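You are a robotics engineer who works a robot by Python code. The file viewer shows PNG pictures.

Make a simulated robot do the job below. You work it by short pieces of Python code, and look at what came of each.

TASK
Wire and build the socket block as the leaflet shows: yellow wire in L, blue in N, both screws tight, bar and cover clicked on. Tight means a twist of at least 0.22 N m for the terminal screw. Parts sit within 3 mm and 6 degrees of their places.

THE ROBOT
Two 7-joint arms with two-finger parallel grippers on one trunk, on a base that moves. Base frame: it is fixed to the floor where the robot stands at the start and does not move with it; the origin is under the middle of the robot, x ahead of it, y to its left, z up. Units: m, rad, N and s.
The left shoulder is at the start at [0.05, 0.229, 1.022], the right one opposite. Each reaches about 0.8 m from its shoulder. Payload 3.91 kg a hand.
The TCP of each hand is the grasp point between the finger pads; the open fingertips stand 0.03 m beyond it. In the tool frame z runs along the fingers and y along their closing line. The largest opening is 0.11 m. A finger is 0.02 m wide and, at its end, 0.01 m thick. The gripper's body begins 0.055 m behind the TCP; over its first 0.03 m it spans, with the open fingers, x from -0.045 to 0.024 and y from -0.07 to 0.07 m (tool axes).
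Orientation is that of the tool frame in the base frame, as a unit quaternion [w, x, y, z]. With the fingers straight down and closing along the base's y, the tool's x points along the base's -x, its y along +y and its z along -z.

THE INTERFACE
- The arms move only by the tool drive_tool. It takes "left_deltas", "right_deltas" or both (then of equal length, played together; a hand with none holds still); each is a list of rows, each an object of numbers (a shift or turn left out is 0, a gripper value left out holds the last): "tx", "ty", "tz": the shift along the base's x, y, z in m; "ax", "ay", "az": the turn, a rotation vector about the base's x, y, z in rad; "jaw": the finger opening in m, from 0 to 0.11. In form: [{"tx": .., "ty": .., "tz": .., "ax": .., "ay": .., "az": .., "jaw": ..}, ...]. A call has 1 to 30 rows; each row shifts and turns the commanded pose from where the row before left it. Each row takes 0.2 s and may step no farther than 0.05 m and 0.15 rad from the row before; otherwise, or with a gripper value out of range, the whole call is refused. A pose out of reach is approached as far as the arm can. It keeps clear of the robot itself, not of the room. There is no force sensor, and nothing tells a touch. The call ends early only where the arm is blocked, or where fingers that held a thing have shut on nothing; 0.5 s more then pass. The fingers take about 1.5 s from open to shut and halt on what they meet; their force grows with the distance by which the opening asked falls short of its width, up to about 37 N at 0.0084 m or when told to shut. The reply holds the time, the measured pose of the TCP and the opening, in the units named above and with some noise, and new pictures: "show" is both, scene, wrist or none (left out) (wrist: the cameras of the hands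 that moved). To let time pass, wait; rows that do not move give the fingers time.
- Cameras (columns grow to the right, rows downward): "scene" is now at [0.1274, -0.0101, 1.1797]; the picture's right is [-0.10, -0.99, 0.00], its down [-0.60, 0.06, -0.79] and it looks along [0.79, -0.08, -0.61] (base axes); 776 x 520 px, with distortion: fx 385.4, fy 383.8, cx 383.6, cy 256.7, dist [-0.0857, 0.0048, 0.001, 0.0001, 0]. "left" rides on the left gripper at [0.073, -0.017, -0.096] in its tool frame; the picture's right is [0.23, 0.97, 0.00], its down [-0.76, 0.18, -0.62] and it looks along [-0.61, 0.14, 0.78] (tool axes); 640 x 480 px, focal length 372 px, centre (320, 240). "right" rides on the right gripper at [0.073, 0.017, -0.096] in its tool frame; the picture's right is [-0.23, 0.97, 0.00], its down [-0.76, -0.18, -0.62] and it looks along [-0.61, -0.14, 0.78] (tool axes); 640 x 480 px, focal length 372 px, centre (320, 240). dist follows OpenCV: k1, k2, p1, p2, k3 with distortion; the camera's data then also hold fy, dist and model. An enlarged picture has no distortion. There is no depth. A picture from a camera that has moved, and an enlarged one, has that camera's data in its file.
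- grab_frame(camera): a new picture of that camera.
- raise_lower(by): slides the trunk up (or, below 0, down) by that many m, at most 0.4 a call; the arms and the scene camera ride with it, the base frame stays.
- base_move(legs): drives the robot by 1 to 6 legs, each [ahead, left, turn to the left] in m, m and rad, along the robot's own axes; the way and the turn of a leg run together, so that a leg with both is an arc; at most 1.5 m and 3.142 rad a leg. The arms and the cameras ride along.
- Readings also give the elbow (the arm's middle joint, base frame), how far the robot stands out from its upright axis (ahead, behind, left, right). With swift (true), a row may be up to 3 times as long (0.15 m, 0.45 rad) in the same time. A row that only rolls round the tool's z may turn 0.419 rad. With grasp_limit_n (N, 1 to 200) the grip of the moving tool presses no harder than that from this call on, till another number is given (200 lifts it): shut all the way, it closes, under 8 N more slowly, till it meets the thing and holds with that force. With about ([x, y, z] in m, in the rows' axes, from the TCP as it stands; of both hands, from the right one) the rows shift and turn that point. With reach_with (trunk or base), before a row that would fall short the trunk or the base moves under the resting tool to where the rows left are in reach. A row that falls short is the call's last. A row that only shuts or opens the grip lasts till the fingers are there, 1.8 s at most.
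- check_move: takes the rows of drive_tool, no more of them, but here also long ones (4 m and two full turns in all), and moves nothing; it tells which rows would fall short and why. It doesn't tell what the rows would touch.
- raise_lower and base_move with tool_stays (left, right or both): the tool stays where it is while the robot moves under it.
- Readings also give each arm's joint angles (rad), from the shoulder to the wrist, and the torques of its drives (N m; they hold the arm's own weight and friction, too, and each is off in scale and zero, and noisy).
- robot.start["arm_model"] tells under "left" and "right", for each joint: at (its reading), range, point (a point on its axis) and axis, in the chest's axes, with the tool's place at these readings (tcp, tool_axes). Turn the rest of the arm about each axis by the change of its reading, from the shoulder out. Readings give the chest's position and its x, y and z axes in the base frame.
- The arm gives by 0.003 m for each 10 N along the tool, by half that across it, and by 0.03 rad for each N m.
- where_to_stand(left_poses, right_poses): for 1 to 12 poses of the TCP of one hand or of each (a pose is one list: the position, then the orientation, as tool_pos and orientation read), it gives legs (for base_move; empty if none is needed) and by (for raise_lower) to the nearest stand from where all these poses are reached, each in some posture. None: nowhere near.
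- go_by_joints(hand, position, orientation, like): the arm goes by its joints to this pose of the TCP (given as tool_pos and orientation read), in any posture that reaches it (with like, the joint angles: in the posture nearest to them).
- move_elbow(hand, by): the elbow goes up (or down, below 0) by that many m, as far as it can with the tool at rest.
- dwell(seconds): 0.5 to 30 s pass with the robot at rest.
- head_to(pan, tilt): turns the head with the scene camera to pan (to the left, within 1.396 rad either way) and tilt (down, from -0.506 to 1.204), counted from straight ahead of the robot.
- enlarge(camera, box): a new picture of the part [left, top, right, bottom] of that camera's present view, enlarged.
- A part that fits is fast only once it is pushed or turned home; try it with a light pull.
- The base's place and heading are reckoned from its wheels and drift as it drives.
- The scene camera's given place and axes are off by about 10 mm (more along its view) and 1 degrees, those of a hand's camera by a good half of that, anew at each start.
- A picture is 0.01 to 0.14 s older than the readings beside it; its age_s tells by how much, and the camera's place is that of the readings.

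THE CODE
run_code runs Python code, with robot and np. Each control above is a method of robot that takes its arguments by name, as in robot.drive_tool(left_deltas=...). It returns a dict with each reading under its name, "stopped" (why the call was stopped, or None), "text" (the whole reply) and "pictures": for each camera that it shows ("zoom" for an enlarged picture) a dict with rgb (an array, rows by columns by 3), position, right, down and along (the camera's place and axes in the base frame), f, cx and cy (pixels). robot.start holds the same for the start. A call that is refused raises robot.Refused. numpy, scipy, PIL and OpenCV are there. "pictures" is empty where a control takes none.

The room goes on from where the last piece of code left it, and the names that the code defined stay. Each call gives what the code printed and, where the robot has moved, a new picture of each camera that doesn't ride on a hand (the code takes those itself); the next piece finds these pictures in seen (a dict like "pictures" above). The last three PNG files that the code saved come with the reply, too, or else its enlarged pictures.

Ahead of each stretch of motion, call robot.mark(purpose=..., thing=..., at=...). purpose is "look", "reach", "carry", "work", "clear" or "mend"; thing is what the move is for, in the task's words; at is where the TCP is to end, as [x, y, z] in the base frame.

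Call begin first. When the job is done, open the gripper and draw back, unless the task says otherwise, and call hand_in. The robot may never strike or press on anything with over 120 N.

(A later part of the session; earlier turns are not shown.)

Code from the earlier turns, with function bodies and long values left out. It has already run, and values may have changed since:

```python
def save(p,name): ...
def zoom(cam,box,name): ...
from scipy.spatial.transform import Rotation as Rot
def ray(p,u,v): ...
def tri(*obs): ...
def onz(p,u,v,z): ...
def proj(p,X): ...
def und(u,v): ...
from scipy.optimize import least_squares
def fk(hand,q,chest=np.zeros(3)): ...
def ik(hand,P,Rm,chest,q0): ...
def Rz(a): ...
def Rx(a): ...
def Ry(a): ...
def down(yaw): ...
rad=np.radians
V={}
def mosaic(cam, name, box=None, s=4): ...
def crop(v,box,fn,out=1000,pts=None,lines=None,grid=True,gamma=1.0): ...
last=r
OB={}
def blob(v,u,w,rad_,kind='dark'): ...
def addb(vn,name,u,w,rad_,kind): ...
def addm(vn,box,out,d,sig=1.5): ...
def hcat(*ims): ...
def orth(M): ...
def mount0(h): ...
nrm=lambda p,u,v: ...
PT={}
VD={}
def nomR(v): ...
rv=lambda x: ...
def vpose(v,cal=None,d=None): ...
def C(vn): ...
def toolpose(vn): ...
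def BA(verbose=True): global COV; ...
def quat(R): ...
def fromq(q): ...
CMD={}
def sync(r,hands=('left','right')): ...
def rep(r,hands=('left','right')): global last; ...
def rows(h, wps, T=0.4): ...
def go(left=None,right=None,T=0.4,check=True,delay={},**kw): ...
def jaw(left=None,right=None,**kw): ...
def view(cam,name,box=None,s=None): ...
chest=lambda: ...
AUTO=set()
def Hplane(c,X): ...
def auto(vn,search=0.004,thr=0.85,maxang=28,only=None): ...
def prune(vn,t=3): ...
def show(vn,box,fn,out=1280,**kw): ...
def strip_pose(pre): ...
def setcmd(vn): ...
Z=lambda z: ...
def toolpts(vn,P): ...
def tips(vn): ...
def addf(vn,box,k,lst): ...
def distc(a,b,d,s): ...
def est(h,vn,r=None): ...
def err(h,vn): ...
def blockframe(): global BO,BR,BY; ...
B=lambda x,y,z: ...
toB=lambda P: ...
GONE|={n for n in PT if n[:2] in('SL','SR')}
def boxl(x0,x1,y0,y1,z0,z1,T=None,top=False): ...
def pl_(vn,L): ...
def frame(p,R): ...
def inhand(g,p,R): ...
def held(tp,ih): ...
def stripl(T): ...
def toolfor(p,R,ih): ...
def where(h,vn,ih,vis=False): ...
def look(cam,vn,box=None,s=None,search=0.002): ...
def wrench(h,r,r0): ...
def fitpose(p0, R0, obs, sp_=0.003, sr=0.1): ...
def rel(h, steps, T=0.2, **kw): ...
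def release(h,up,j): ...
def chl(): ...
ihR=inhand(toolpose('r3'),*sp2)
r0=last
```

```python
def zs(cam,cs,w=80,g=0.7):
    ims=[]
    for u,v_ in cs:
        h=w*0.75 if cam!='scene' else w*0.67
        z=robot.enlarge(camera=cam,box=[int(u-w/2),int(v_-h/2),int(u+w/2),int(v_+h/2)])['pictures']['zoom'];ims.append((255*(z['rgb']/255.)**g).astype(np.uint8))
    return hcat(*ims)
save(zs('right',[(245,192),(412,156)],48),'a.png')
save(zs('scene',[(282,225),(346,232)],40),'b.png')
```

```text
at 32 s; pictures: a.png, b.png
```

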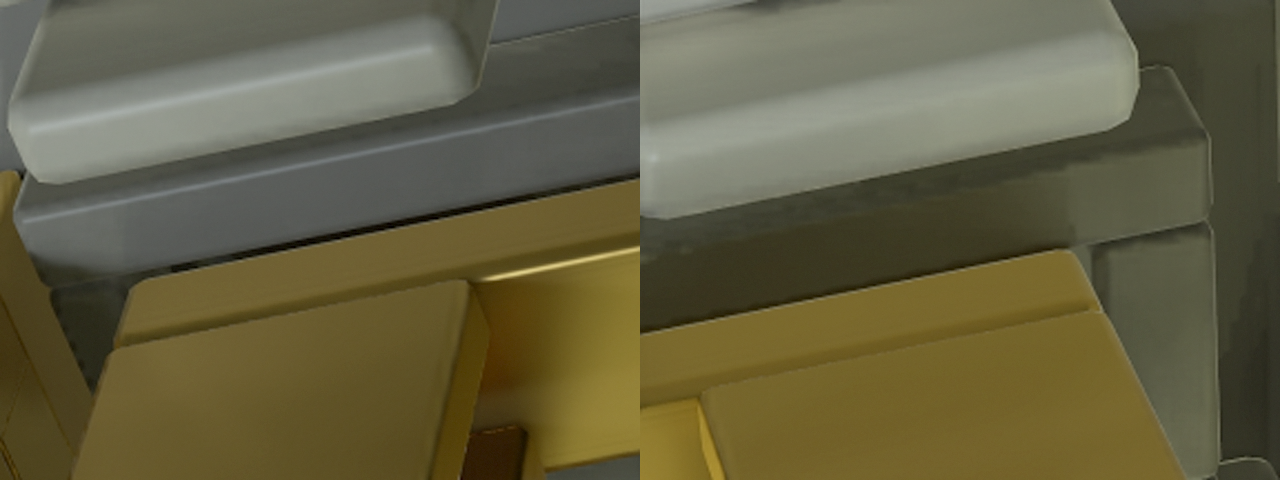

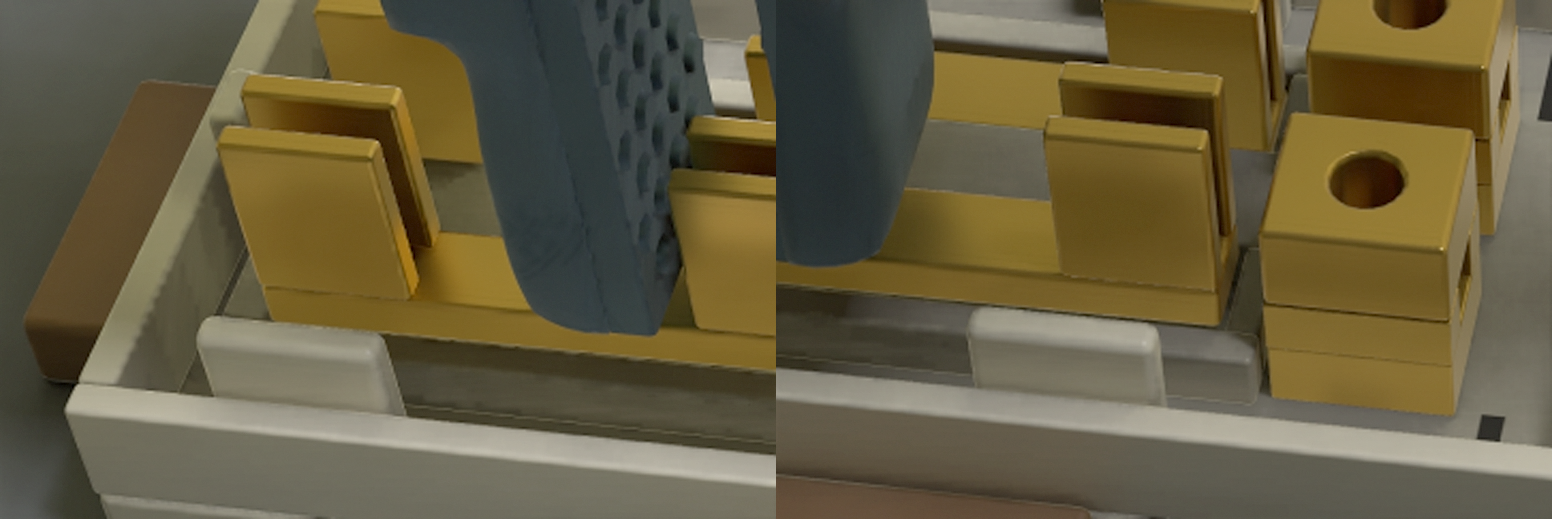

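```python
rel('right',[((0.25,0.8,0),None,0.002)])
sp=where('right','r4',ihR);print(wrench('right',last,r0))
if toB(sp[0])[2]<8.6:
    robot.mark(purpose='work',thing='second contact strip',at=B(-9.4,20,43).tolist())
    rel('right',[((-0.1,-0.3,-6.5),None,0.015)])
    sp=where('right','r4',ihR);print(wrench('right',last,r0))
save(zs('right',[(245,192),(412,156)],48),'a.png')
save(zs('scene',[(282,225),(346,232)],40),'b.png')
```

```text
t 33.1 right [0.7013, 0.1146, 0.8384] rot [-2.8 -0.3 -0.1] gap 0.0117 q [1.915, -0.084, -1.663, 1.447, -1.22, 1.499, -1.588] tau [12.03, 2.68, 7.3, -3.01, -0.05, -0.08, 0.08] el [ 0.66 -0.18  1.04]
part in block frame [-8.7  20.72  7.49] [-0.28  0.17  0.18]
[ 0.52  0.98 -0.97 -0.17  0.06  0.04]
t 34.0 right [0.7009, 0.116, 0.8357] rot [-2.9 -0.3 -0. ] gap 0.0117 q [1.908, -0.086, -1.667, 1.445, -1.225, 1.494, -1.588] tau [9.65, 1.93, 5.32, -1.93, -0.06, -0.23, 0.09] el [ 0.66 -0.18  1.04]
part in block frame [-8.45 21.33  4.19] [-0.23  0.24  0.13]
[ 1.94  2.51  6.59 -0.61  0.35  0.05]
at 34 s; pictures: scene, a.png, b.png
```

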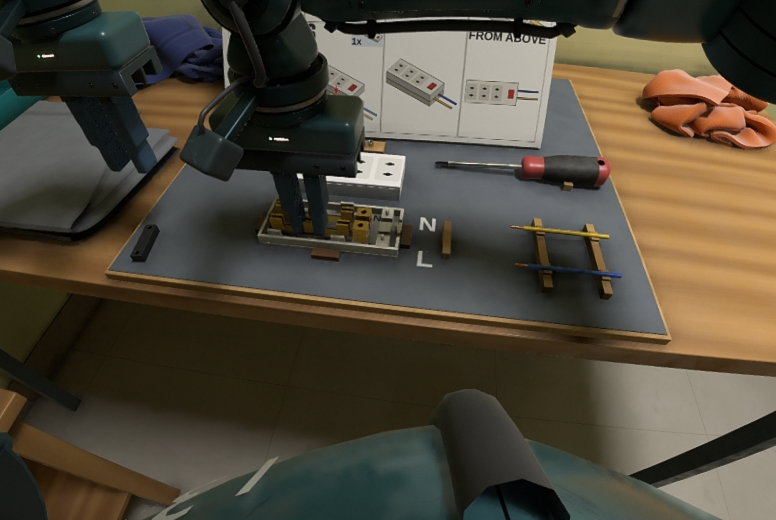

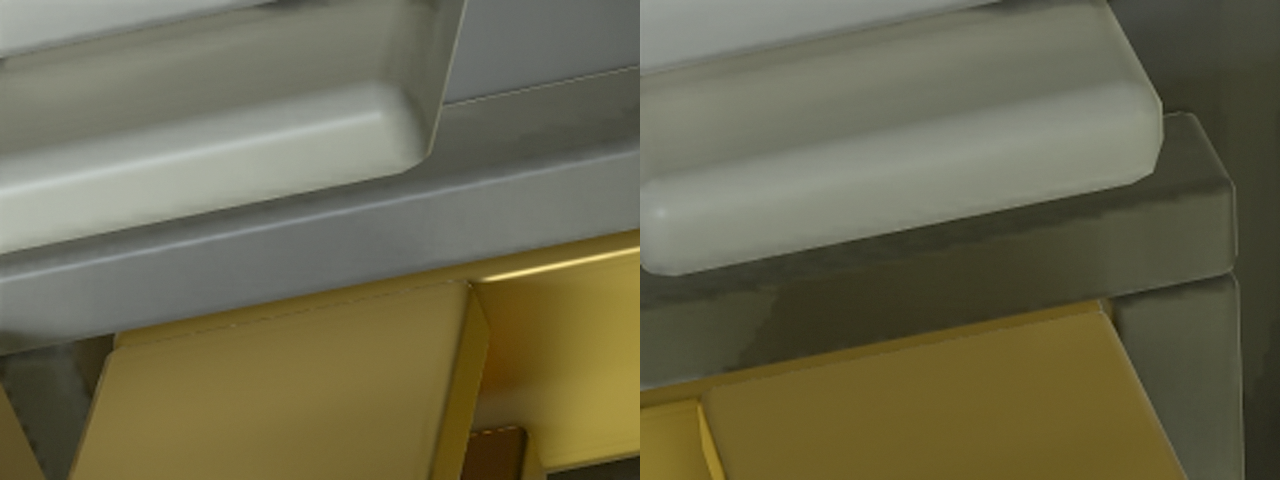

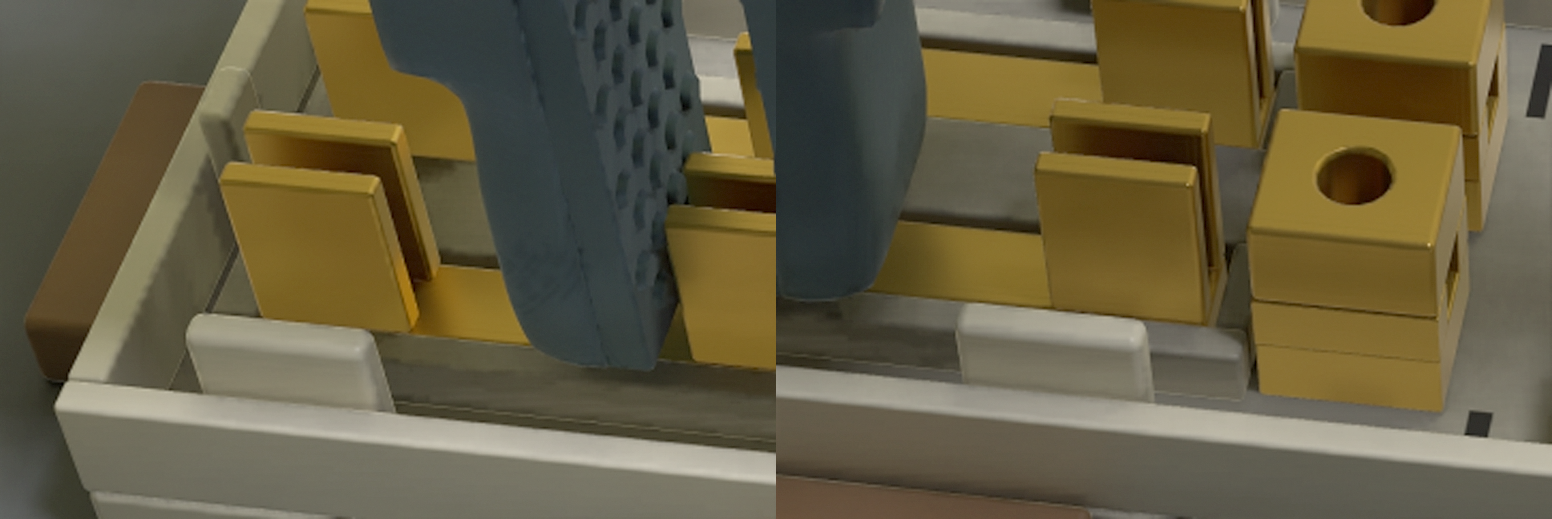

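```python
crop('s1',[3280,1520,4080,2060],'a.png',1600)
crop('r1',[640,0,1640,420],'b.png',1800)
save(hcat(crop('s1',[2330,1450,2980,1820],None,1300),crop('s0',[2800,1820,2950,2100],None,560)),'c.png')
```

```text
at 34 s; pictures: a.png, b.png, c.png
```

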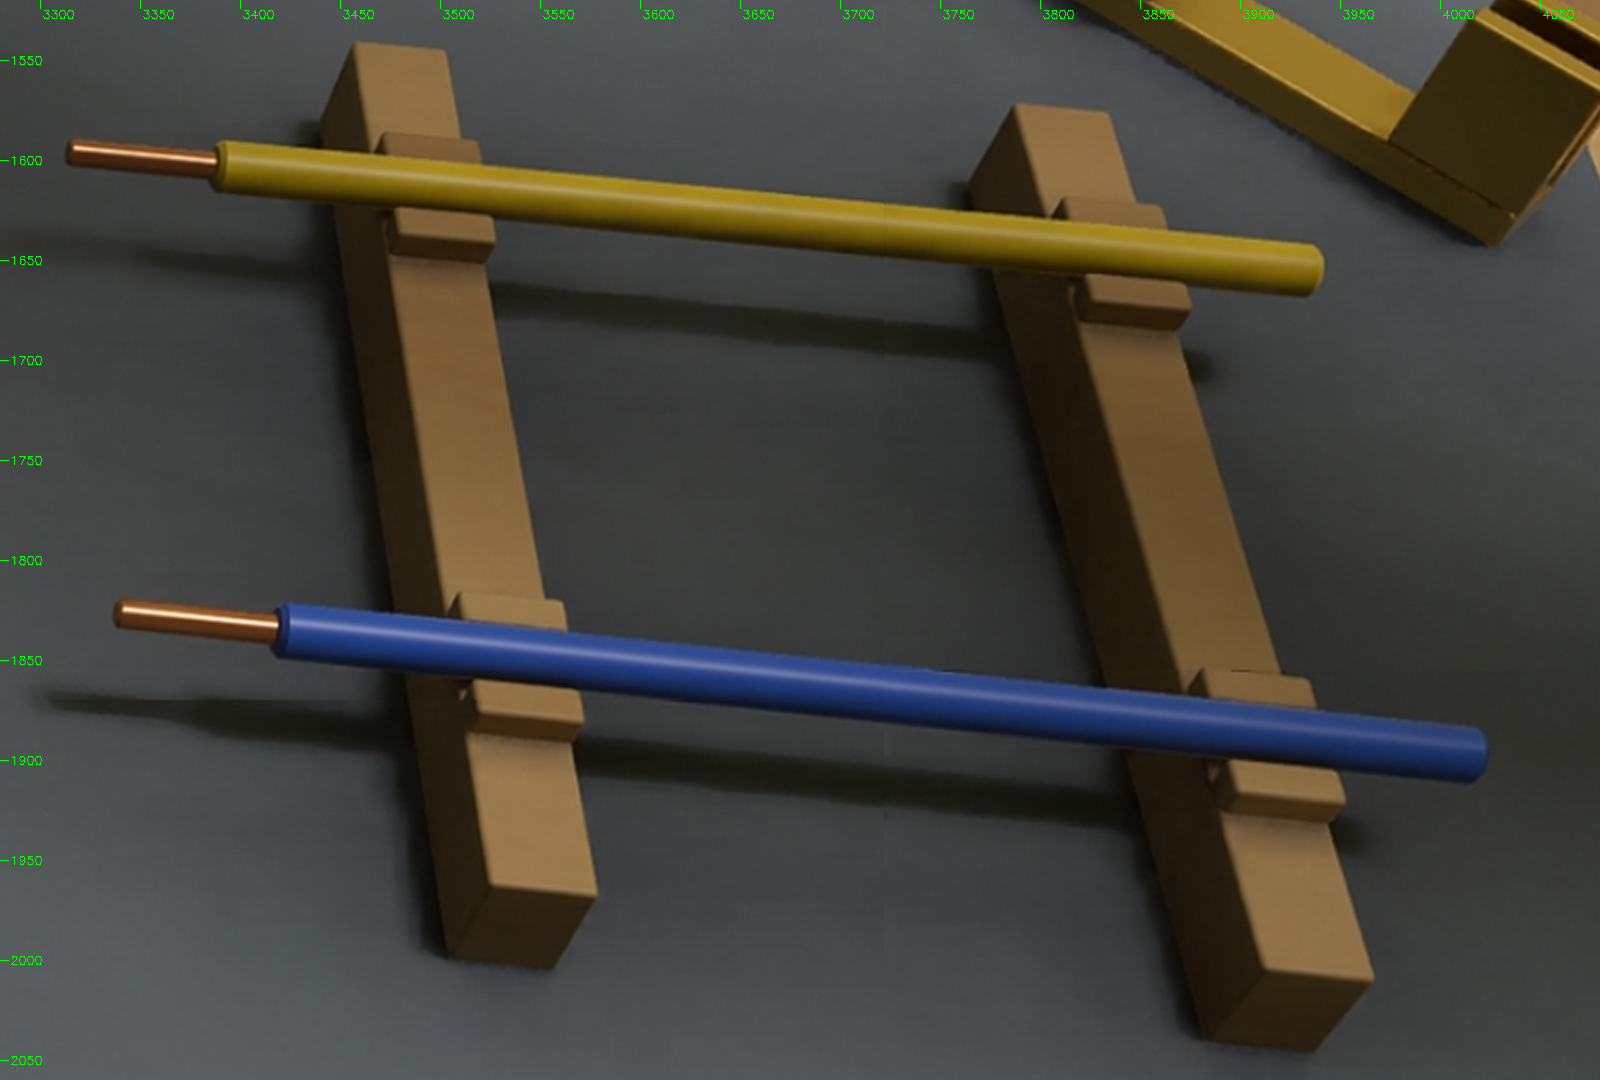

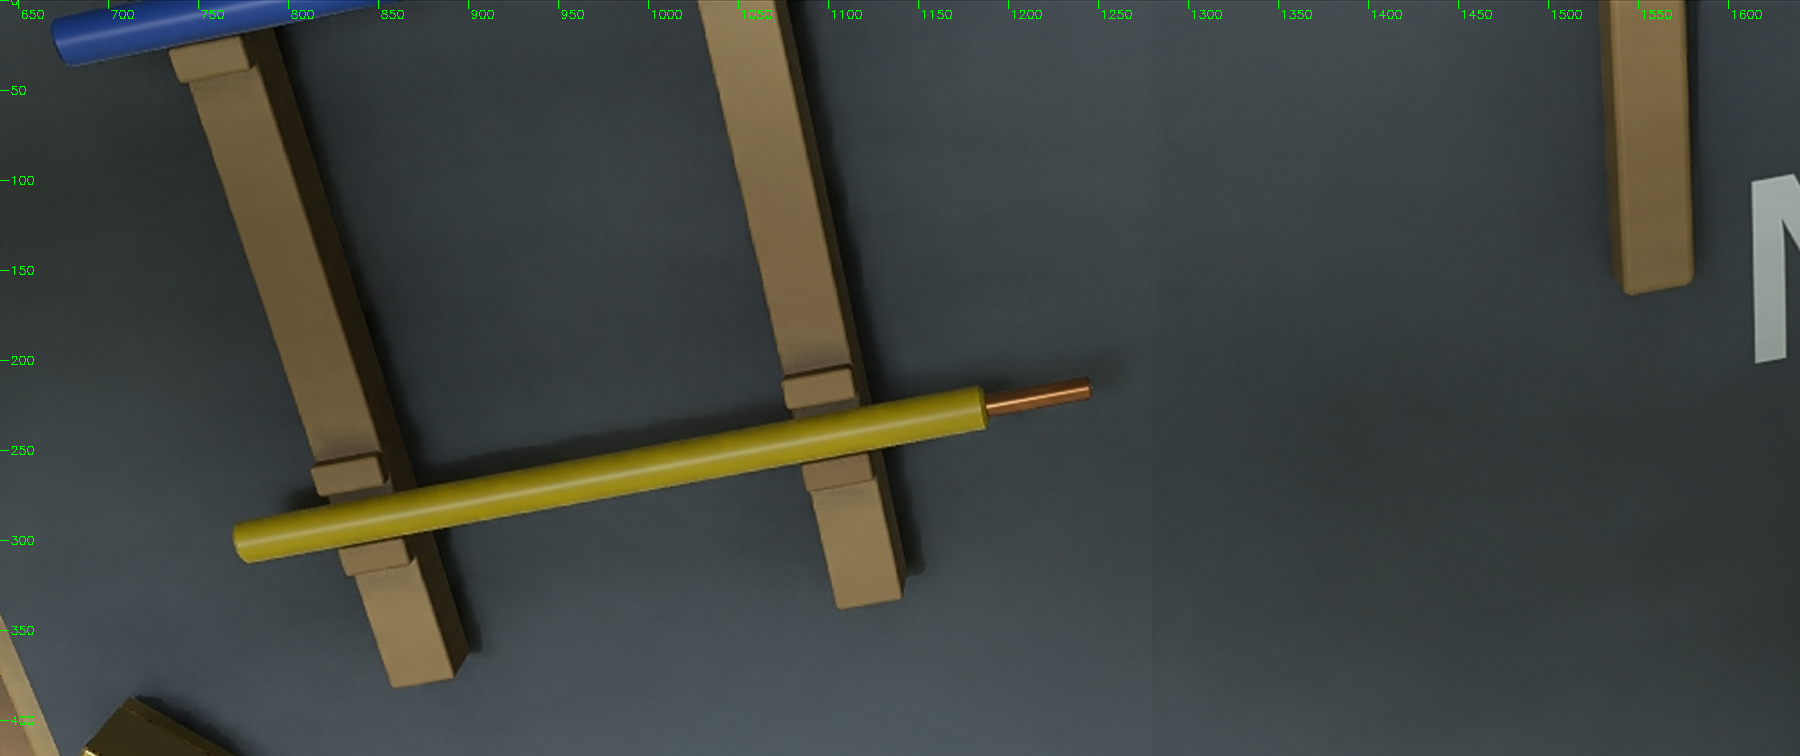

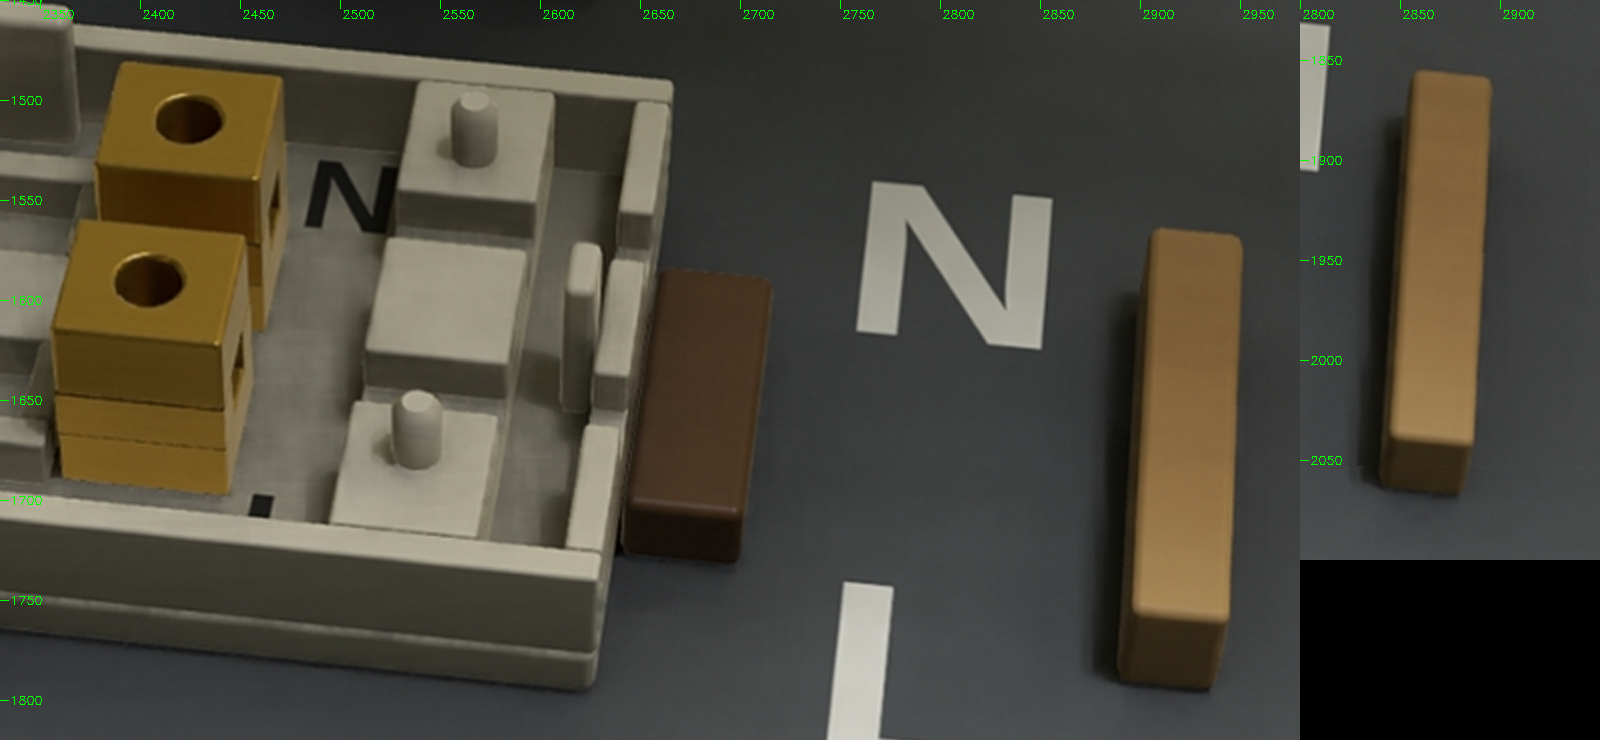

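```python
addm('s1',[3280,1520,4080,2060],1600,dict(K1fl=(357,42),K1fr=(444,49),K2fl=(1016,104),K2fr=(1108,112),ytip=(69,152),yend=(1316,270),bend=(1476,754),yins=(219,166),K1nl=(489,884),K1nr=(598,894),K2nl=(1263,968),K2nr=(1374,980),btip=(117,613),bins=(280,629)))
addm('r1',[640,0,1640,420],1800,dict(K1fl=(902,598),K1fr=(837,609),K2fl=(453,678),K2fr=(392,688),ytip=(1090,387),yend=(241,543),bend=(62,42),yins=(985,408),Rfl=(1692,284),Rfr=(1627,294)))
addm('s1',[2330,1450,2980,1820],1300,dict(Rfl=(1154,230),Rfr=(1241,237),Rnl=(1133,612),Rnr=(1227,618)))
OB['r2']['K2fl']=(572*2,205*2,3);OB['r2']['K2fr']=(549*2,239*2,3)
OLD={n:OB.pop(n) for n in('s4','s5','r3','r4')}
for vn in('s1','s2','s3'):
    for n in('chLfl','tLnr','tNnr'):
        if (vn,n) in AUTO: OB[vn].pop(n,None)
BA();blockframe()
for n in('K1fl','K1fr','K2fl','K2fr','ytip','yins','yend','bend','Rfl','Rfr','hL','hN','pinL','pinN'): print(n,PT[n],toB(PT[n]))
c=C('s1')
for n,ref in dict(btip='ytip',bins='yins',K1nl='K1fl',K1nr='K1fl',K2nl='K2fl',K2nr='K2fl',Rnl='Rfl',Rnr='Rfl',L='N').items():
    vn='s1' if n in OB['s1'] else 's0'
    PT[n]=onz(C(vn),*OB[vn][n][:2],PT[ref][2]);print(n,PT[n],toB(PT[n]))
def onB(vn,u,w,ax,val):
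    o,d=ray(C(vn),u,w);o=(o-BO)@BR*1000;d=d@BR;return (o+d*(val-o[ax])/d[ax]).round(2)
for n,(u,w,ax,val) in dict(top=(140,338,0,-15.9),seam1=(140,402,0,-15.9),seam2=(140,442,0,-15.9),bot=(140,486,0,-15.9),restb=(1165,687,2,0),slot_top=(470,196,2,14),slotnear=(455,246,2,14),slotbot=(470,231,0,12.2),h1=(244,333,1,-38),h2=(234,367,1,-38),h3=(234,402,1,-38),h4=(244,368,1,-38)).items(): print(n,onB('s1',2330+u/2,1450+w/2,ax,val))
```

```text
fingleft [-0.4  0.7 -0.4  0.  -0.3  0.3  0.6  0.7  0.4  0.9  0.2  0.5  0.5 -2.9]
fingright [ 0.1 -0.3 -0.  -1.1 -0.2  0.4 -0.1  1.   0.3 -0.1 -0.6  0.3  0.1 -0.3]
s0 69 rms 0.34 [ 0.1  0.2  0.1 -0.1  0.3 -0.1] []
l0 50 rms 0.33 [ 0.3  0.6 -0.1  0.1 -0.7 -1.3] []
r0 31 rms 0.33 [-0.3  0.5 -0.4  0.4 -0.6 -0. ] []
s1 60 rms 0.32 [-0.   0.  -0.   0.1 -0.  -0. ] []
l1 12 rms 0.57 [-0.2 -0.3 -0.3 -0.3  0.5  0.9] []
r1 33 rms 0.35 [-0.5  0.7  1.3  0.4 -0.1  1.6] []
l2 13 rms 0.31 [ 1.  -0.3  0.4  0.5  0.2 -1.7] []
r2 16 rms 0.40 [-0.3  1.3  0.1  0.5  0.4  1.2] []
l3 12 rms 0.26 [-1.  -0.4  1.2  0.   0.2  0.7] []
s2 12 rms 0.32 [-0.2 -0.1  0.   0.3 -0.1  0.1] []
l4 9 rms 0.25 [-0.6 -0.1 -0.4  0.2  1.1 -0.2] []
l5 9 rms 0.26 [ 0.4 -0.2 -0.4 -1.2 -0.2  0.7] []
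s3 6 rms 0.24 [ 0.1  0.1 -0.1 -0.3 -0.1  0.2] []
left [-2.   0.2 -1.7  2.4 -1.4  7.6  0.3] [0.3 0.4 0.5 2.2 1.8 1.4 1.7]
right [-4.4 -2.9 -2.8 -6.4 17.7 -2.9 -0.7] [0.4 0.4 0.5 2.6 2.  1.6 1.7]
scene [-11.1  -4.5  -0.5   2.5  -4.6  -5.3  -0.4] [0.9 0.8 1.  1.9 1.9 1.5 1.8]
K1fl [ 0.7393 -0.1141  0.8005] [  39.88 -206.65    9.52]
K1fr [ 0.7389 -0.1217  0.8005] [  39.92 -214.19    9.54]
K2fl [ 0.7367 -0.169   0.8003] [  40.01 -261.56    9.34]
K2fr [ 0.7362 -0.1766  0.8004] [  39.9  -269.22    9.49]
ytip [ 0.7214 -0.0869  0.8027] [  20.61 -180.36   11.73]
yins [ 0.7209 -0.0992  0.8026] [  20.74 -192.6    11.69]
yend [ 0.7163 -0.1869  0.803 ] [  20.52 -280.44   12.08]
bend [ 0.6662 -0.1842  0.803 ] [ -29.57 -280.24   12.04]
Rfl [ 0.7262 -0.0192  0.7993] [  22.05 -112.52    8.38]
Rfr [ 0.7255 -0.0266  0.7998] [  21.73 -119.86    8.89]
hL [0.6989 0.0636 0.8133] [ -9.38 -31.16  22.35]
hN [0.7179 0.0627 0.8133] [  9.65 -31.14  22.34]
pinL [0.6896 0.0413 0.8107] [-17.54 -53.93  19.77]
pinN [0.7246 0.0392 0.8103] [ 17.57 -54.22  19.32]
btip [ 0.6713 -0.0844  0.8027] [ -29.47 -180.32   11.73]
bins [ 0.6709 -0.0967  0.8026] [ -29.32 -192.62   11.69]
K1nl [ 0.6495 -0.1093  0.8005] [ -50.08 -206.28    9.52]
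K1nr [ 0.6492 -0.1171  0.8005] [ -49.9  -214.15    9.52]
K2nl [ 0.6469 -0.1644  0.8003] [ -49.89 -261.45    9.34]
K2nr [ 0.6465 -0.1722  0.8003] [ -49.88 -269.23    9.34]
Rnl [ 0.6826 -0.017   0.7993] [ -21.56 -112.48    8.38]
Rnr [ 0.6827 -0.0245  0.7993] [ -21.16 -119.96    8.38]
L [0.6783 0.0021 0.7909] [-26.81 -93.65   0.  ]
top [-15.9  -31.44  22.57]
seam1 [-15.9  -31.08  15.02]
seam2 [-15.9  -30.85  10.18]
bot [-15.9  -30.59   4.74]
restb [ -21.95 -116.07    0.  ]
slot_top [ 12.4  -54.41  14.  ]
slotnear [  6.31 -53.94  14.  ]
slotbot [ 12.2  -54.47  10.03]
h1 [ -6.06 -38.    13.94]
h2 [-10.93 -38.    14.95]
h3 [-11.6  -38.    11.47]
h4 [ -6.72 -38.    10.43]
at 34 s; pictures: none, as the robot has not moved
```

```python
BLK=['hL','hN','Bfl','Bfr','Bnr','Bnl','Bnlb','pinN','pinL','chNfl','chLfl']+[n for n in PT if n[:2] in('tL','tN')]
BLOC={n:(PT[n]-BO)@BR for n in BLK};BO0,BR0,BY0=BO.copy(),BR.copy(),BY
B0=lambda x,y,z:BO0+BR0@np.array([x,y,z])/1000
def setblock(o,y):
    global BO,BR,BY
    BO,BY,BR=o,y,Rz(y)
    for n in BLOC: PT[n]=BO+BR@BLOC[n]
def locate(vns,sb=0.0005):
    pri={vn:VD.get(vn,np.zeros(6)).copy() for vn in vns}
    def f(x):
        o=[x[:3]/[sb,sb,sb/0.07]];Rb=Rz(BY+x[2]);ob=BO+[x[0],x[1],0]
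        for i,vn in enumerate(vns):
            d=x[3+6*i:9+6*i];o.append(d/([.0006]*3+[.0015]*3));v=V[vn];ns=[n for n in OB.get(vn,{}) if n in PT]
            if not ns: continue
            t,R,ff=vpose(v,None,pri[vn]+d);P=(np.array([ob+Rb@BLOC[n] if n in BLOC else PT[n] for n in ns])-t)@R;a=np.array([OB[vn][n] for n in ns])
            o.append(((P[:,:2]/P[:,2:]*ff+[v['cx'],v['cy']]-a[:,:2])/a[:,2:]).ravel())
        return np.concatenate(o)
    s=least_squares(f,np.zeros(3+6*len(vns)),x_scale=1e-3,loss='cauchy',f_scale=2)
    for i,vn in enumerate(vns): VD[vn]=pri[vn]+s.x[3+6*i:9+6*i]
    setblock(BO+[s.x[0],s.x[1],0],BY+s.x[2])
    for i,vn in enumerate(vns):
        e={n:round(float(np.linalg.norm(proj(C(vn),PT[n])-o[:2])),1) for n,o in OB.get(vn,{}).items() if n in PT};print(vn,'corr',(s.x[3+6*i:9+6*i]*1000).round(1),e)
    print('block shift',((BO-BO0)@BR0*1000).round(2),np.degrees(BY-BY0).round(2))
REF={'left':'l4','right':'r4','scene':'s5'}
def snap(cam,vn,box=None,s=None,search=0.003):
    view(cam,vn,box,s)
    if cam!='scene':
        p,R=est(cam,REF[cam]);t0,R0=mount0(cam);p=p+R@t0;R=R@R0
    else:
        m=V[REF[cam]];d=VD[REF[cam]];p=m['position']+d[:3];R=rv(d[3:])@nomR(m)
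    VD[vn]=np.r_[p-V[vn]['position'],Rot.from_matrix(R@nomR(V[vn]).T).as_rotvec()]
    auto(vn,search,maxang=40)
def adj(h,d,a=(0,0,0)):
    CMD[h][0]=CMD[h][0]+BR@np.array(d)/1000;CMD[h][1]=rv(BR@rad(a))@CMD[h][1]
adj('right',(-1.2,-2.5,-0.6),(-0.1,0.2,-0.2))
robot.mark(purpose='clear',thing='second contact strip',at=(CMD['right'][0]+Z(0.04)).tolist())
release('right',0.002,0.019)
wy=np.arctan2(*(PT['btip']-PT['bend'])[1::-1])-np.pi/2;print(np.degrees(wy))
gp=B0(-29.5,-238.3,12.1-4+30)
robot.mark(purpose='reach',thing='blue wire',at=gp.tolist())
go(right=[(CMD['right'][0]+Z(0.04),None,None,0.1),(gp+Z(0.04),down(wy-np.pi/2),0.016,0.18),(gp+Z(0.014),None,None,0.05)])
err('right','r4')
snap('right','r5',[0,0,640,240]);locate(['r5'],1e-6)
p,R=toolpose('r5');print(((p-CMD['right'][0])*1000).round(1))
crop('r5',[0,0,2560,960],'a.png',1800,pts=proj(C('r5'),np.array([PT[n] for n in PT if n[0] in 'Kby' and n[:3]!='bar'])))
```

```text
t 34.7 right [0.7024, 0.1147, 0.8333] rot [-2.9 -0.3 -0. ] gap 0.0194 q [1.906, -0.086, -1.67, 1.445, -1.229, 1.492, -1.588] tau [11.49, 2.27, 7.22, -2.47, -0.1, -0.11, 0.08] el [ 0.66 -0.18  1.04]
-2.9233660198188867
t 38.6 right [0.6676, -0.1439, 0.8444] rot [-92.8  -0.2  -0.3] gap 0.0165 q [2.168, 0.749, -1.901, 2.166, -1.164, 1.422, -0.206] tau [8.86, -2.26, 6.41, -3.08, -0.16, -0.14, 0.13] el [ 0.57 -0.43  1.07]
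right est [ 0.6672 -0.1434  0.8428] minus cmd [-1.2 -1.1 -0.3] [-0.34 -0.07  0.04]
r5 corr [ 1.  -0.2 -0.  -0.1 -0.5  0.8] {'K1fl': 3.1, 'K1fr': 2.0, 'K2fl': 1.1, 'K2fr': 1.4, 'yend': 0.2, 'yins': 1.6}
block shift [0. 0. 0.] 0.0
[-0.1 -1.4 -0.3]
at 39 s; pictures: scene, a.png
```

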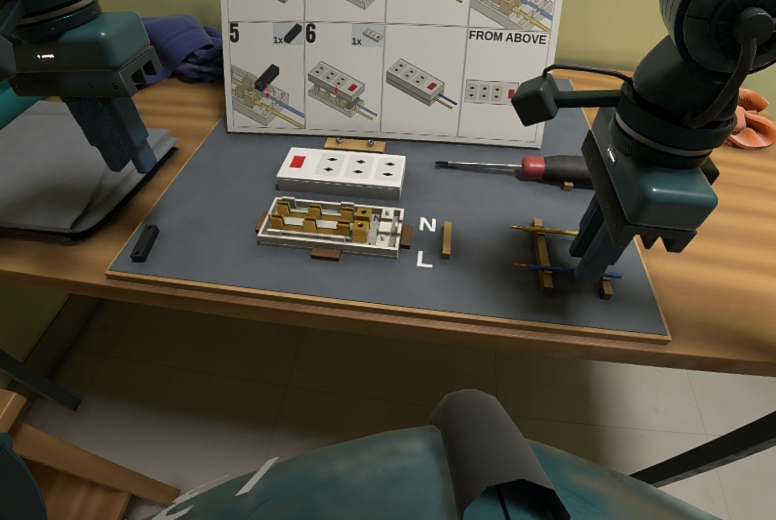

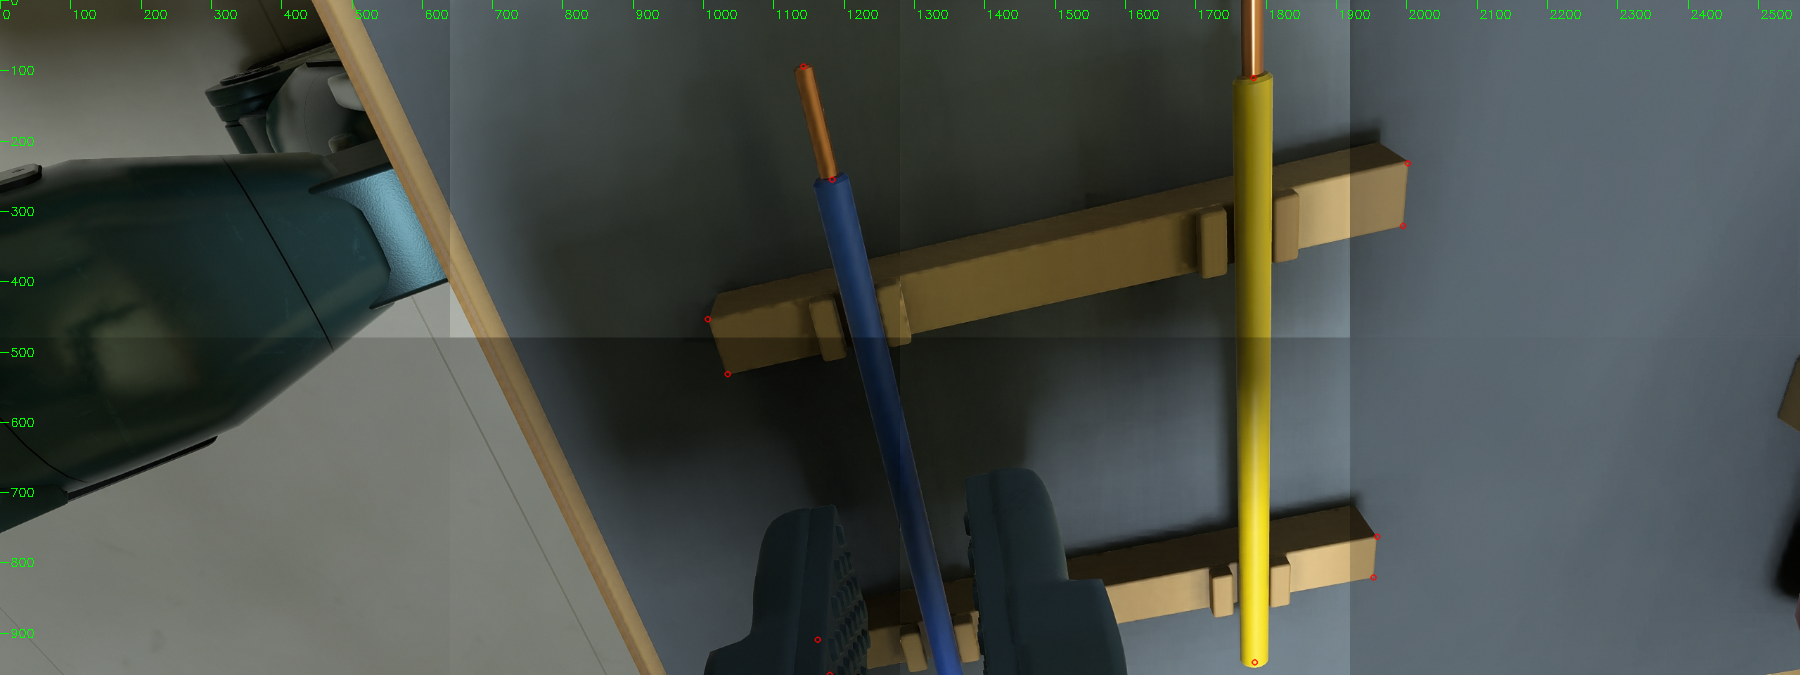

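```python
REF['right']='r5'
go(right=[(gp+BR@[0,0.0007,0.0003],None,None,0.035)],T=0.2);err('right','r5')
jaw(right=0)
g=est('right','r5');ihW=inhand(g,B0(-29.5,-180.3,12.1),Rz(wy));print(ihW[0]);ihW[0][1]=0
ihW=(ihW[0],down(-np.pi/2).T@np.eye(3))
GONE|={'btip','bins','bend'}
assert 0.001<last['right_finger_gap']<0.006
p,R=toolfor(B(9.9,-41.5,24),BR,ihW)
robot.mark(purpose='carry',thing='blue wire',at=B(9.9,-84,38).tolist())
go(right=[(CMD['right'][0]+Z(0.025),None,None,0.07),(p+Z(0.012),R,None,0.15),(p,None,None,0.03)])
snap('right','r6',[0,0,640,240]);snap('scene','s6',[330,170,570,342]);locate(['r6','s6'],0.001)
sp=where('right','r6',ihW,True)
def wirel(T): return [(T(0,0,0),T(0,-100,0))]+[(T(-3,y,0),T(3,y,0)) for y in(0,-12,-100)]
def slotl(): return sum([boxl(x-2.9,x+2.9,a,b,0,14,top=True) for x in(-9.4,9.6) for a,b in((-60,-48),(-70,-67))],[])
L=wirel(frame(*sp))+slotl()
show('r6',[500,0,2100,960],'a.png',1600,lines=pl_('r6',L));show('s6',[2330,1380,3230,1830],'b.png',1800,lines=pl_('s6',L))
```

```text
t 39.5 right [0.6709, -0.1415, 0.8295] rot [-92.8  -0.1  -0.2] gap 0.0165 q [2.154, 0.735, -1.936, 2.171, -1.194, 1.382, -0.201] tau [9.1, -1.71, 6.4, -3.07, -0.07, -0.07, 0.05] el [ 0.58 -0.42  1.07]
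right est [ 0.6704 -0.1415  0.829 ] minus cmd [ 2.   0.1 -0.3] [-0.33 -0.09  0.2 ]
t 40.5 right [0.6679, -0.1409, 0.8298] rot [-92.8   0.1  -0.4] gap 0.0032 q [2.154, 0.735, -1.936, 2.173, -1.19, 1.384, -0.199] tau [9.19, -1.76, 6.69, -3.97, -0.57, -0.08, 0.01] el [ 0.58 -0.42  1.07]
[ 0.0575 -0.0001  0.0253]
t 43.1 right [0.7145, -0.0051, 0.8397] rot [-92.8   0.2  -0.5] gap 0.0033 q [2.07, 0.262, -1.854, 1.754, -1.112, 1.368, -0.147] tau [11.08, 1.7, 6.66, -3.27, -0.13, -0.08, 0.07] el [ 0.64 -0.29  1.08]
r6 corr [-0.5  0.3 -0.5  0.3  0.3 -0.6] {'hL': 0.2, 'Bfr': 1.1, 'sdtip': 0.6}
s6 corr [ 0.8 -0.3 -0.1 -0.6 -0.3  0.6] {'hL': 0.5, 'hN': 0.2, 'Bfr': 0.6, 'pinN': 2.2, 'pinL': 0.5, 'tLfr': 0.5, 'K1fl': 1.1, 'K1fr': 0.2, 'ytip': 0.7, 'yins': 1.0, 'K1nl': 0.8, 'K1nr': 0.7, 'Rnl': 0.5, 'Rnr': 0.7}
block shift [0.77 0.49 0.  ] 0.08
part in block frame [ 10.64 -41.99  21.16] [-0.42  0.17 -0.02]
at 43 s; pictures: scene, a.png, b.png
```

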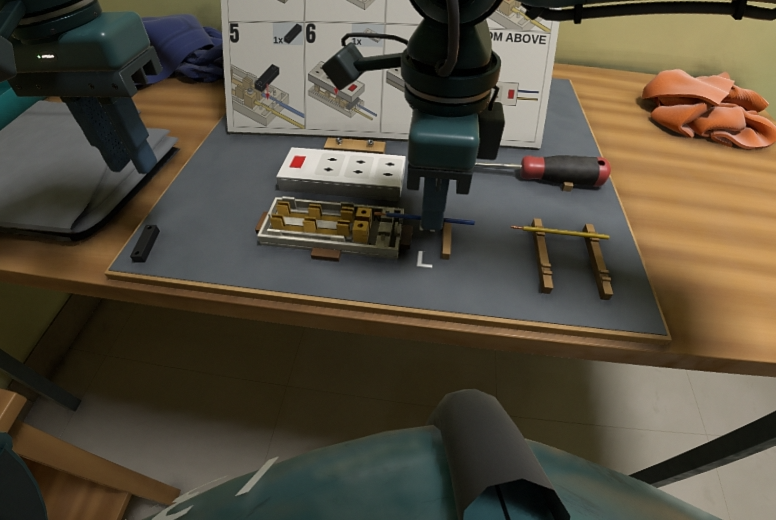

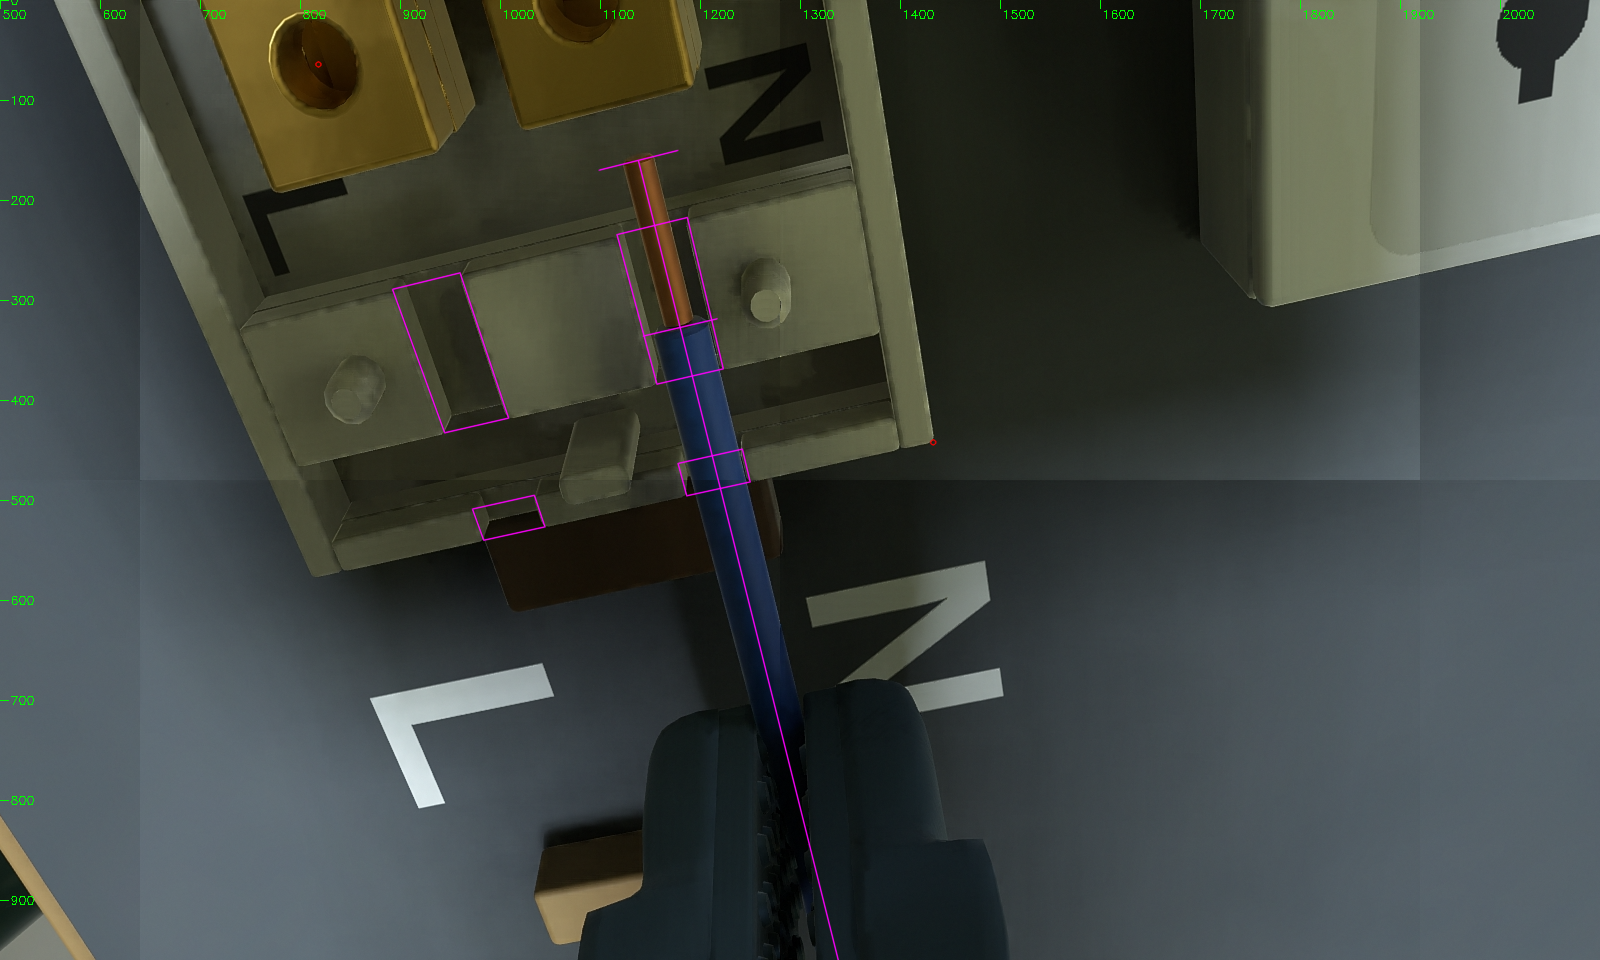

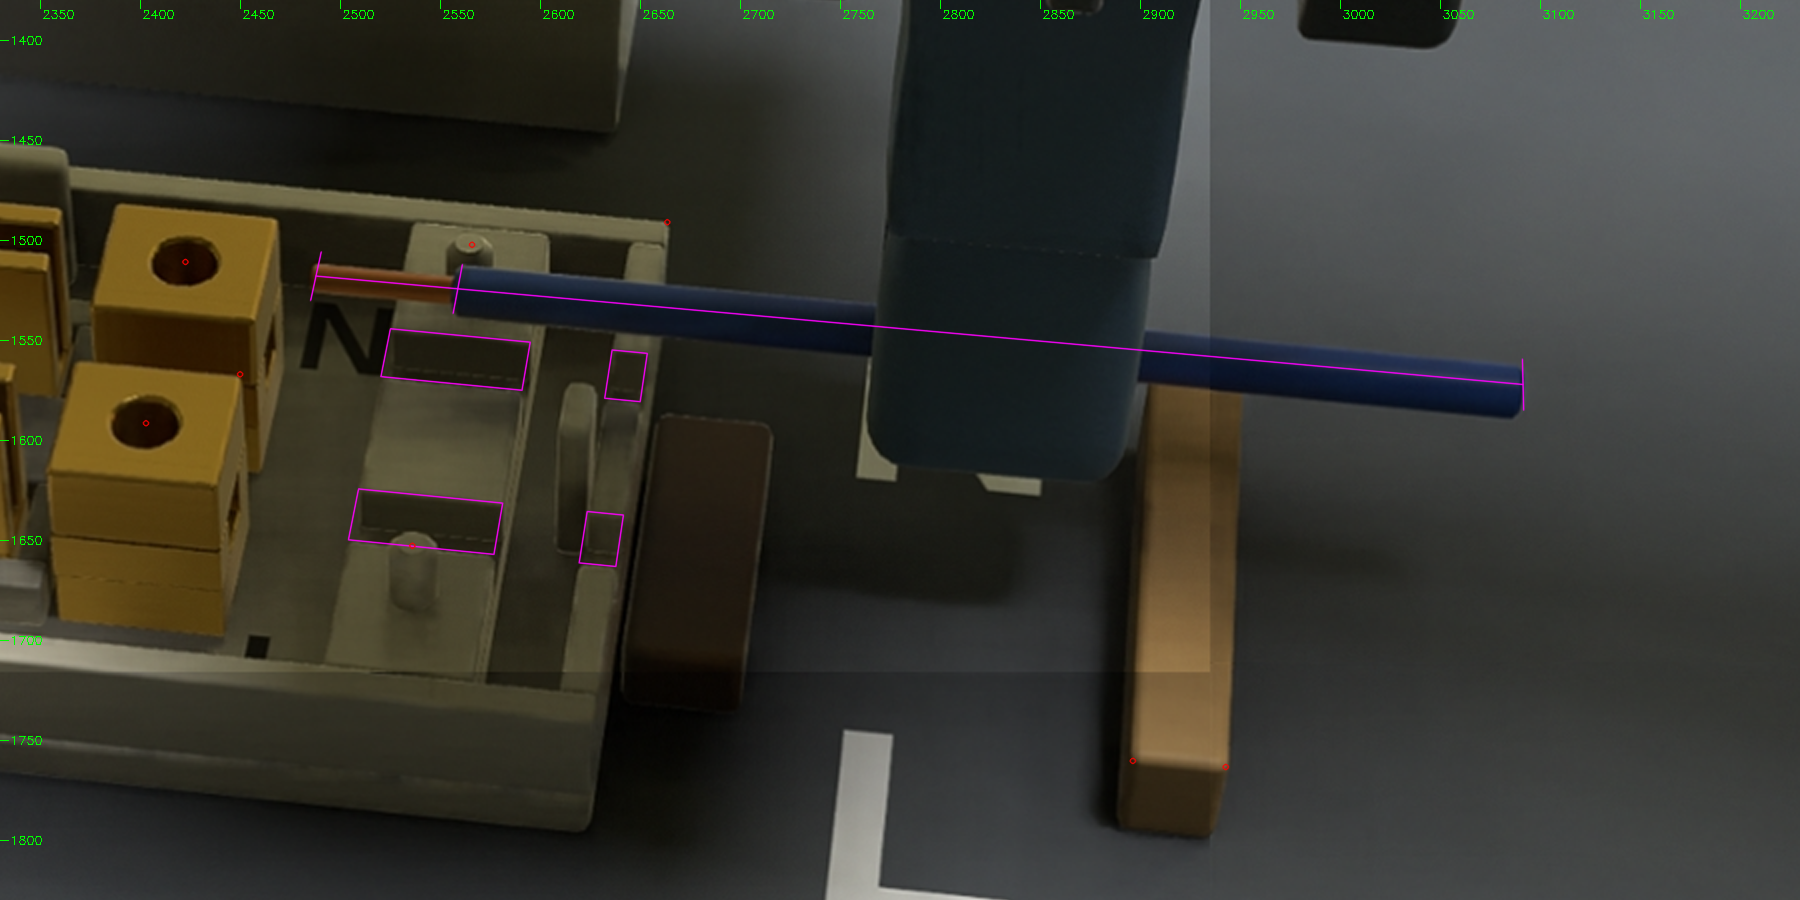

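```python
ihW[0][2]+=0.0007;ihW[0][0]+=0.0002
REF['right']='r6';REF['scene']='s6'
def cmdB(h,ih):
    sp=held(CMD[h],ih);print('cmd part',toB(sp[0]),np.degrees(Rot.from_matrix(BR.T@sp[1]).as_rotvec()).round(2))
p,R=toolfor(B(9.2,-41.2,14),BR@Rx(rad(0.2)),ihW)
go(right=[(p,R,None,0.015)],T=0.2);sp=where('right','r6',ihW);cmdB('right',ihW);r0=last
save(hcat(zs('right',[(285,65)],170),zs('scene',[(385,218)],70)),'a.png')
```

```text
t 44.2 right [0.7144, -0.0037, 0.8319] rot [-92.8   0.1   0.1] gap 0.0033 q [2.058, 0.265, -1.859, 1.766, -1.126, 1.347, -0.14] tau [11.09, 1.55, 7.25, -2.98, -0.08, -0.1, 0.11] el [ 0.64 -0.29  1.08]
part in block frame [  9.8  -40.61  14.16] [0.19 0.15 0.07]
cmd part [  9.2 -41.2  14. ] [ 0.2 -0.   0. ]
at 44 s; pictures: scene, a.png
```

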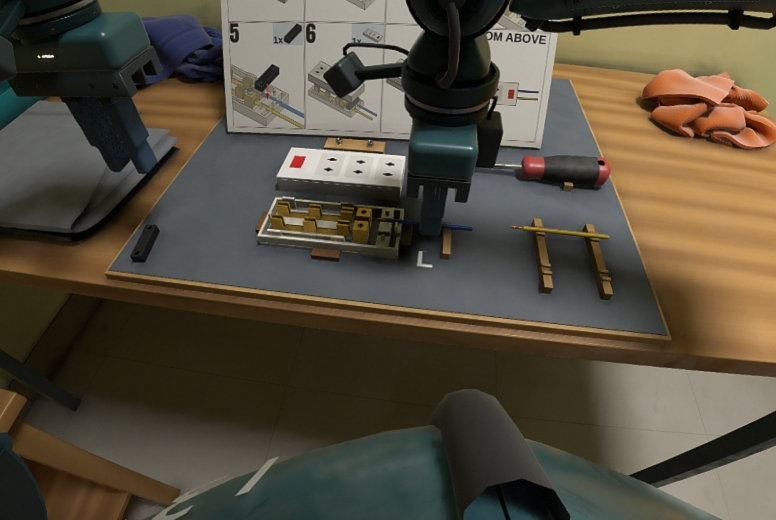

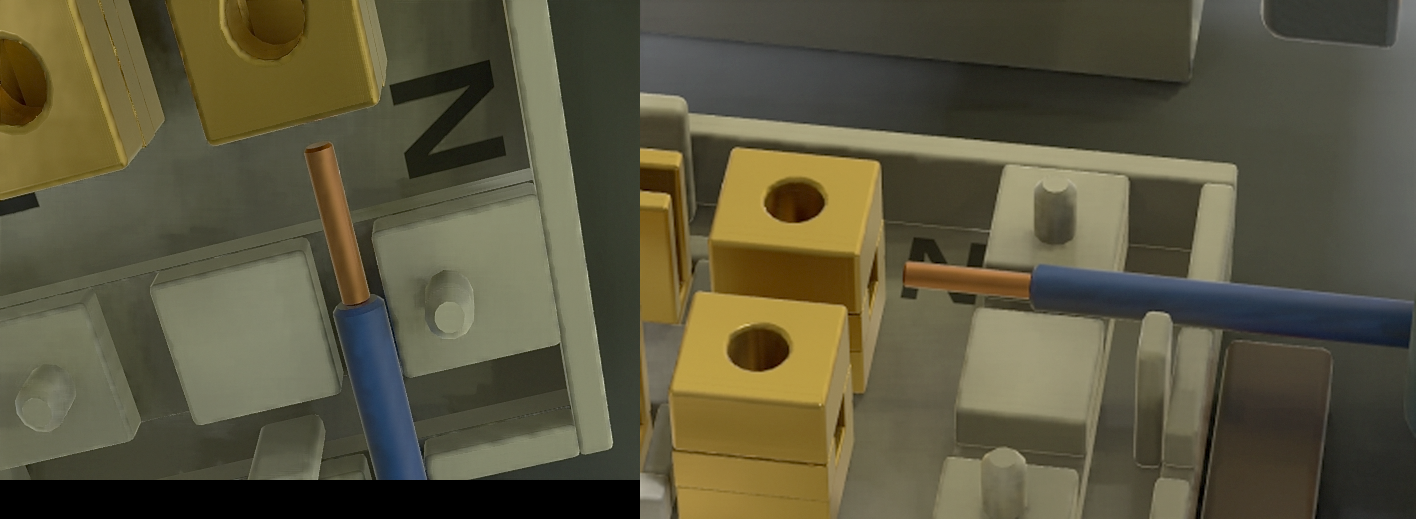

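```python
robot.mark(purpose='work',thing='blue wire',at=B(9.6,-84,38).tolist())
rel('right',[((-0.1,0.3,-1.7),None,0.008),((0,12,0),None,0.015)])
sp=where('right','r6',ihW);cmdB('right',ihW);print(wrench('right',last,r0))
save(hcat(zs('right',[(285,65)],170),zs('scene',[(385,218)],70)),'a.png')
zl=zoom('scene',[450,60,535,117],'b.png')
```

```text
t 45.8 right [0.7162, 0.0083, 0.8304] rot [-92.8   0.1   0.1] gap 0.0033 q [2.047, 0.227, -1.854, 1.733, -1.126, 1.347, -0.131] tau [11.16, 1.25, 6.94, -3.44, -0.11, -0.1, 0.06] el [ 0.65 -0.28  1.08]
part in block frame [ 10.45 -28.53  11.97] [ 0.15  0.19 -0.06]
cmd part [  9.1 -28.9  12.3] [ 0.2 -0.   0. ]
[-2.2  -1.82  0.12  0.35 -0.4  -0.05]
at 46 s; pictures: scene, a.png, b.png
```

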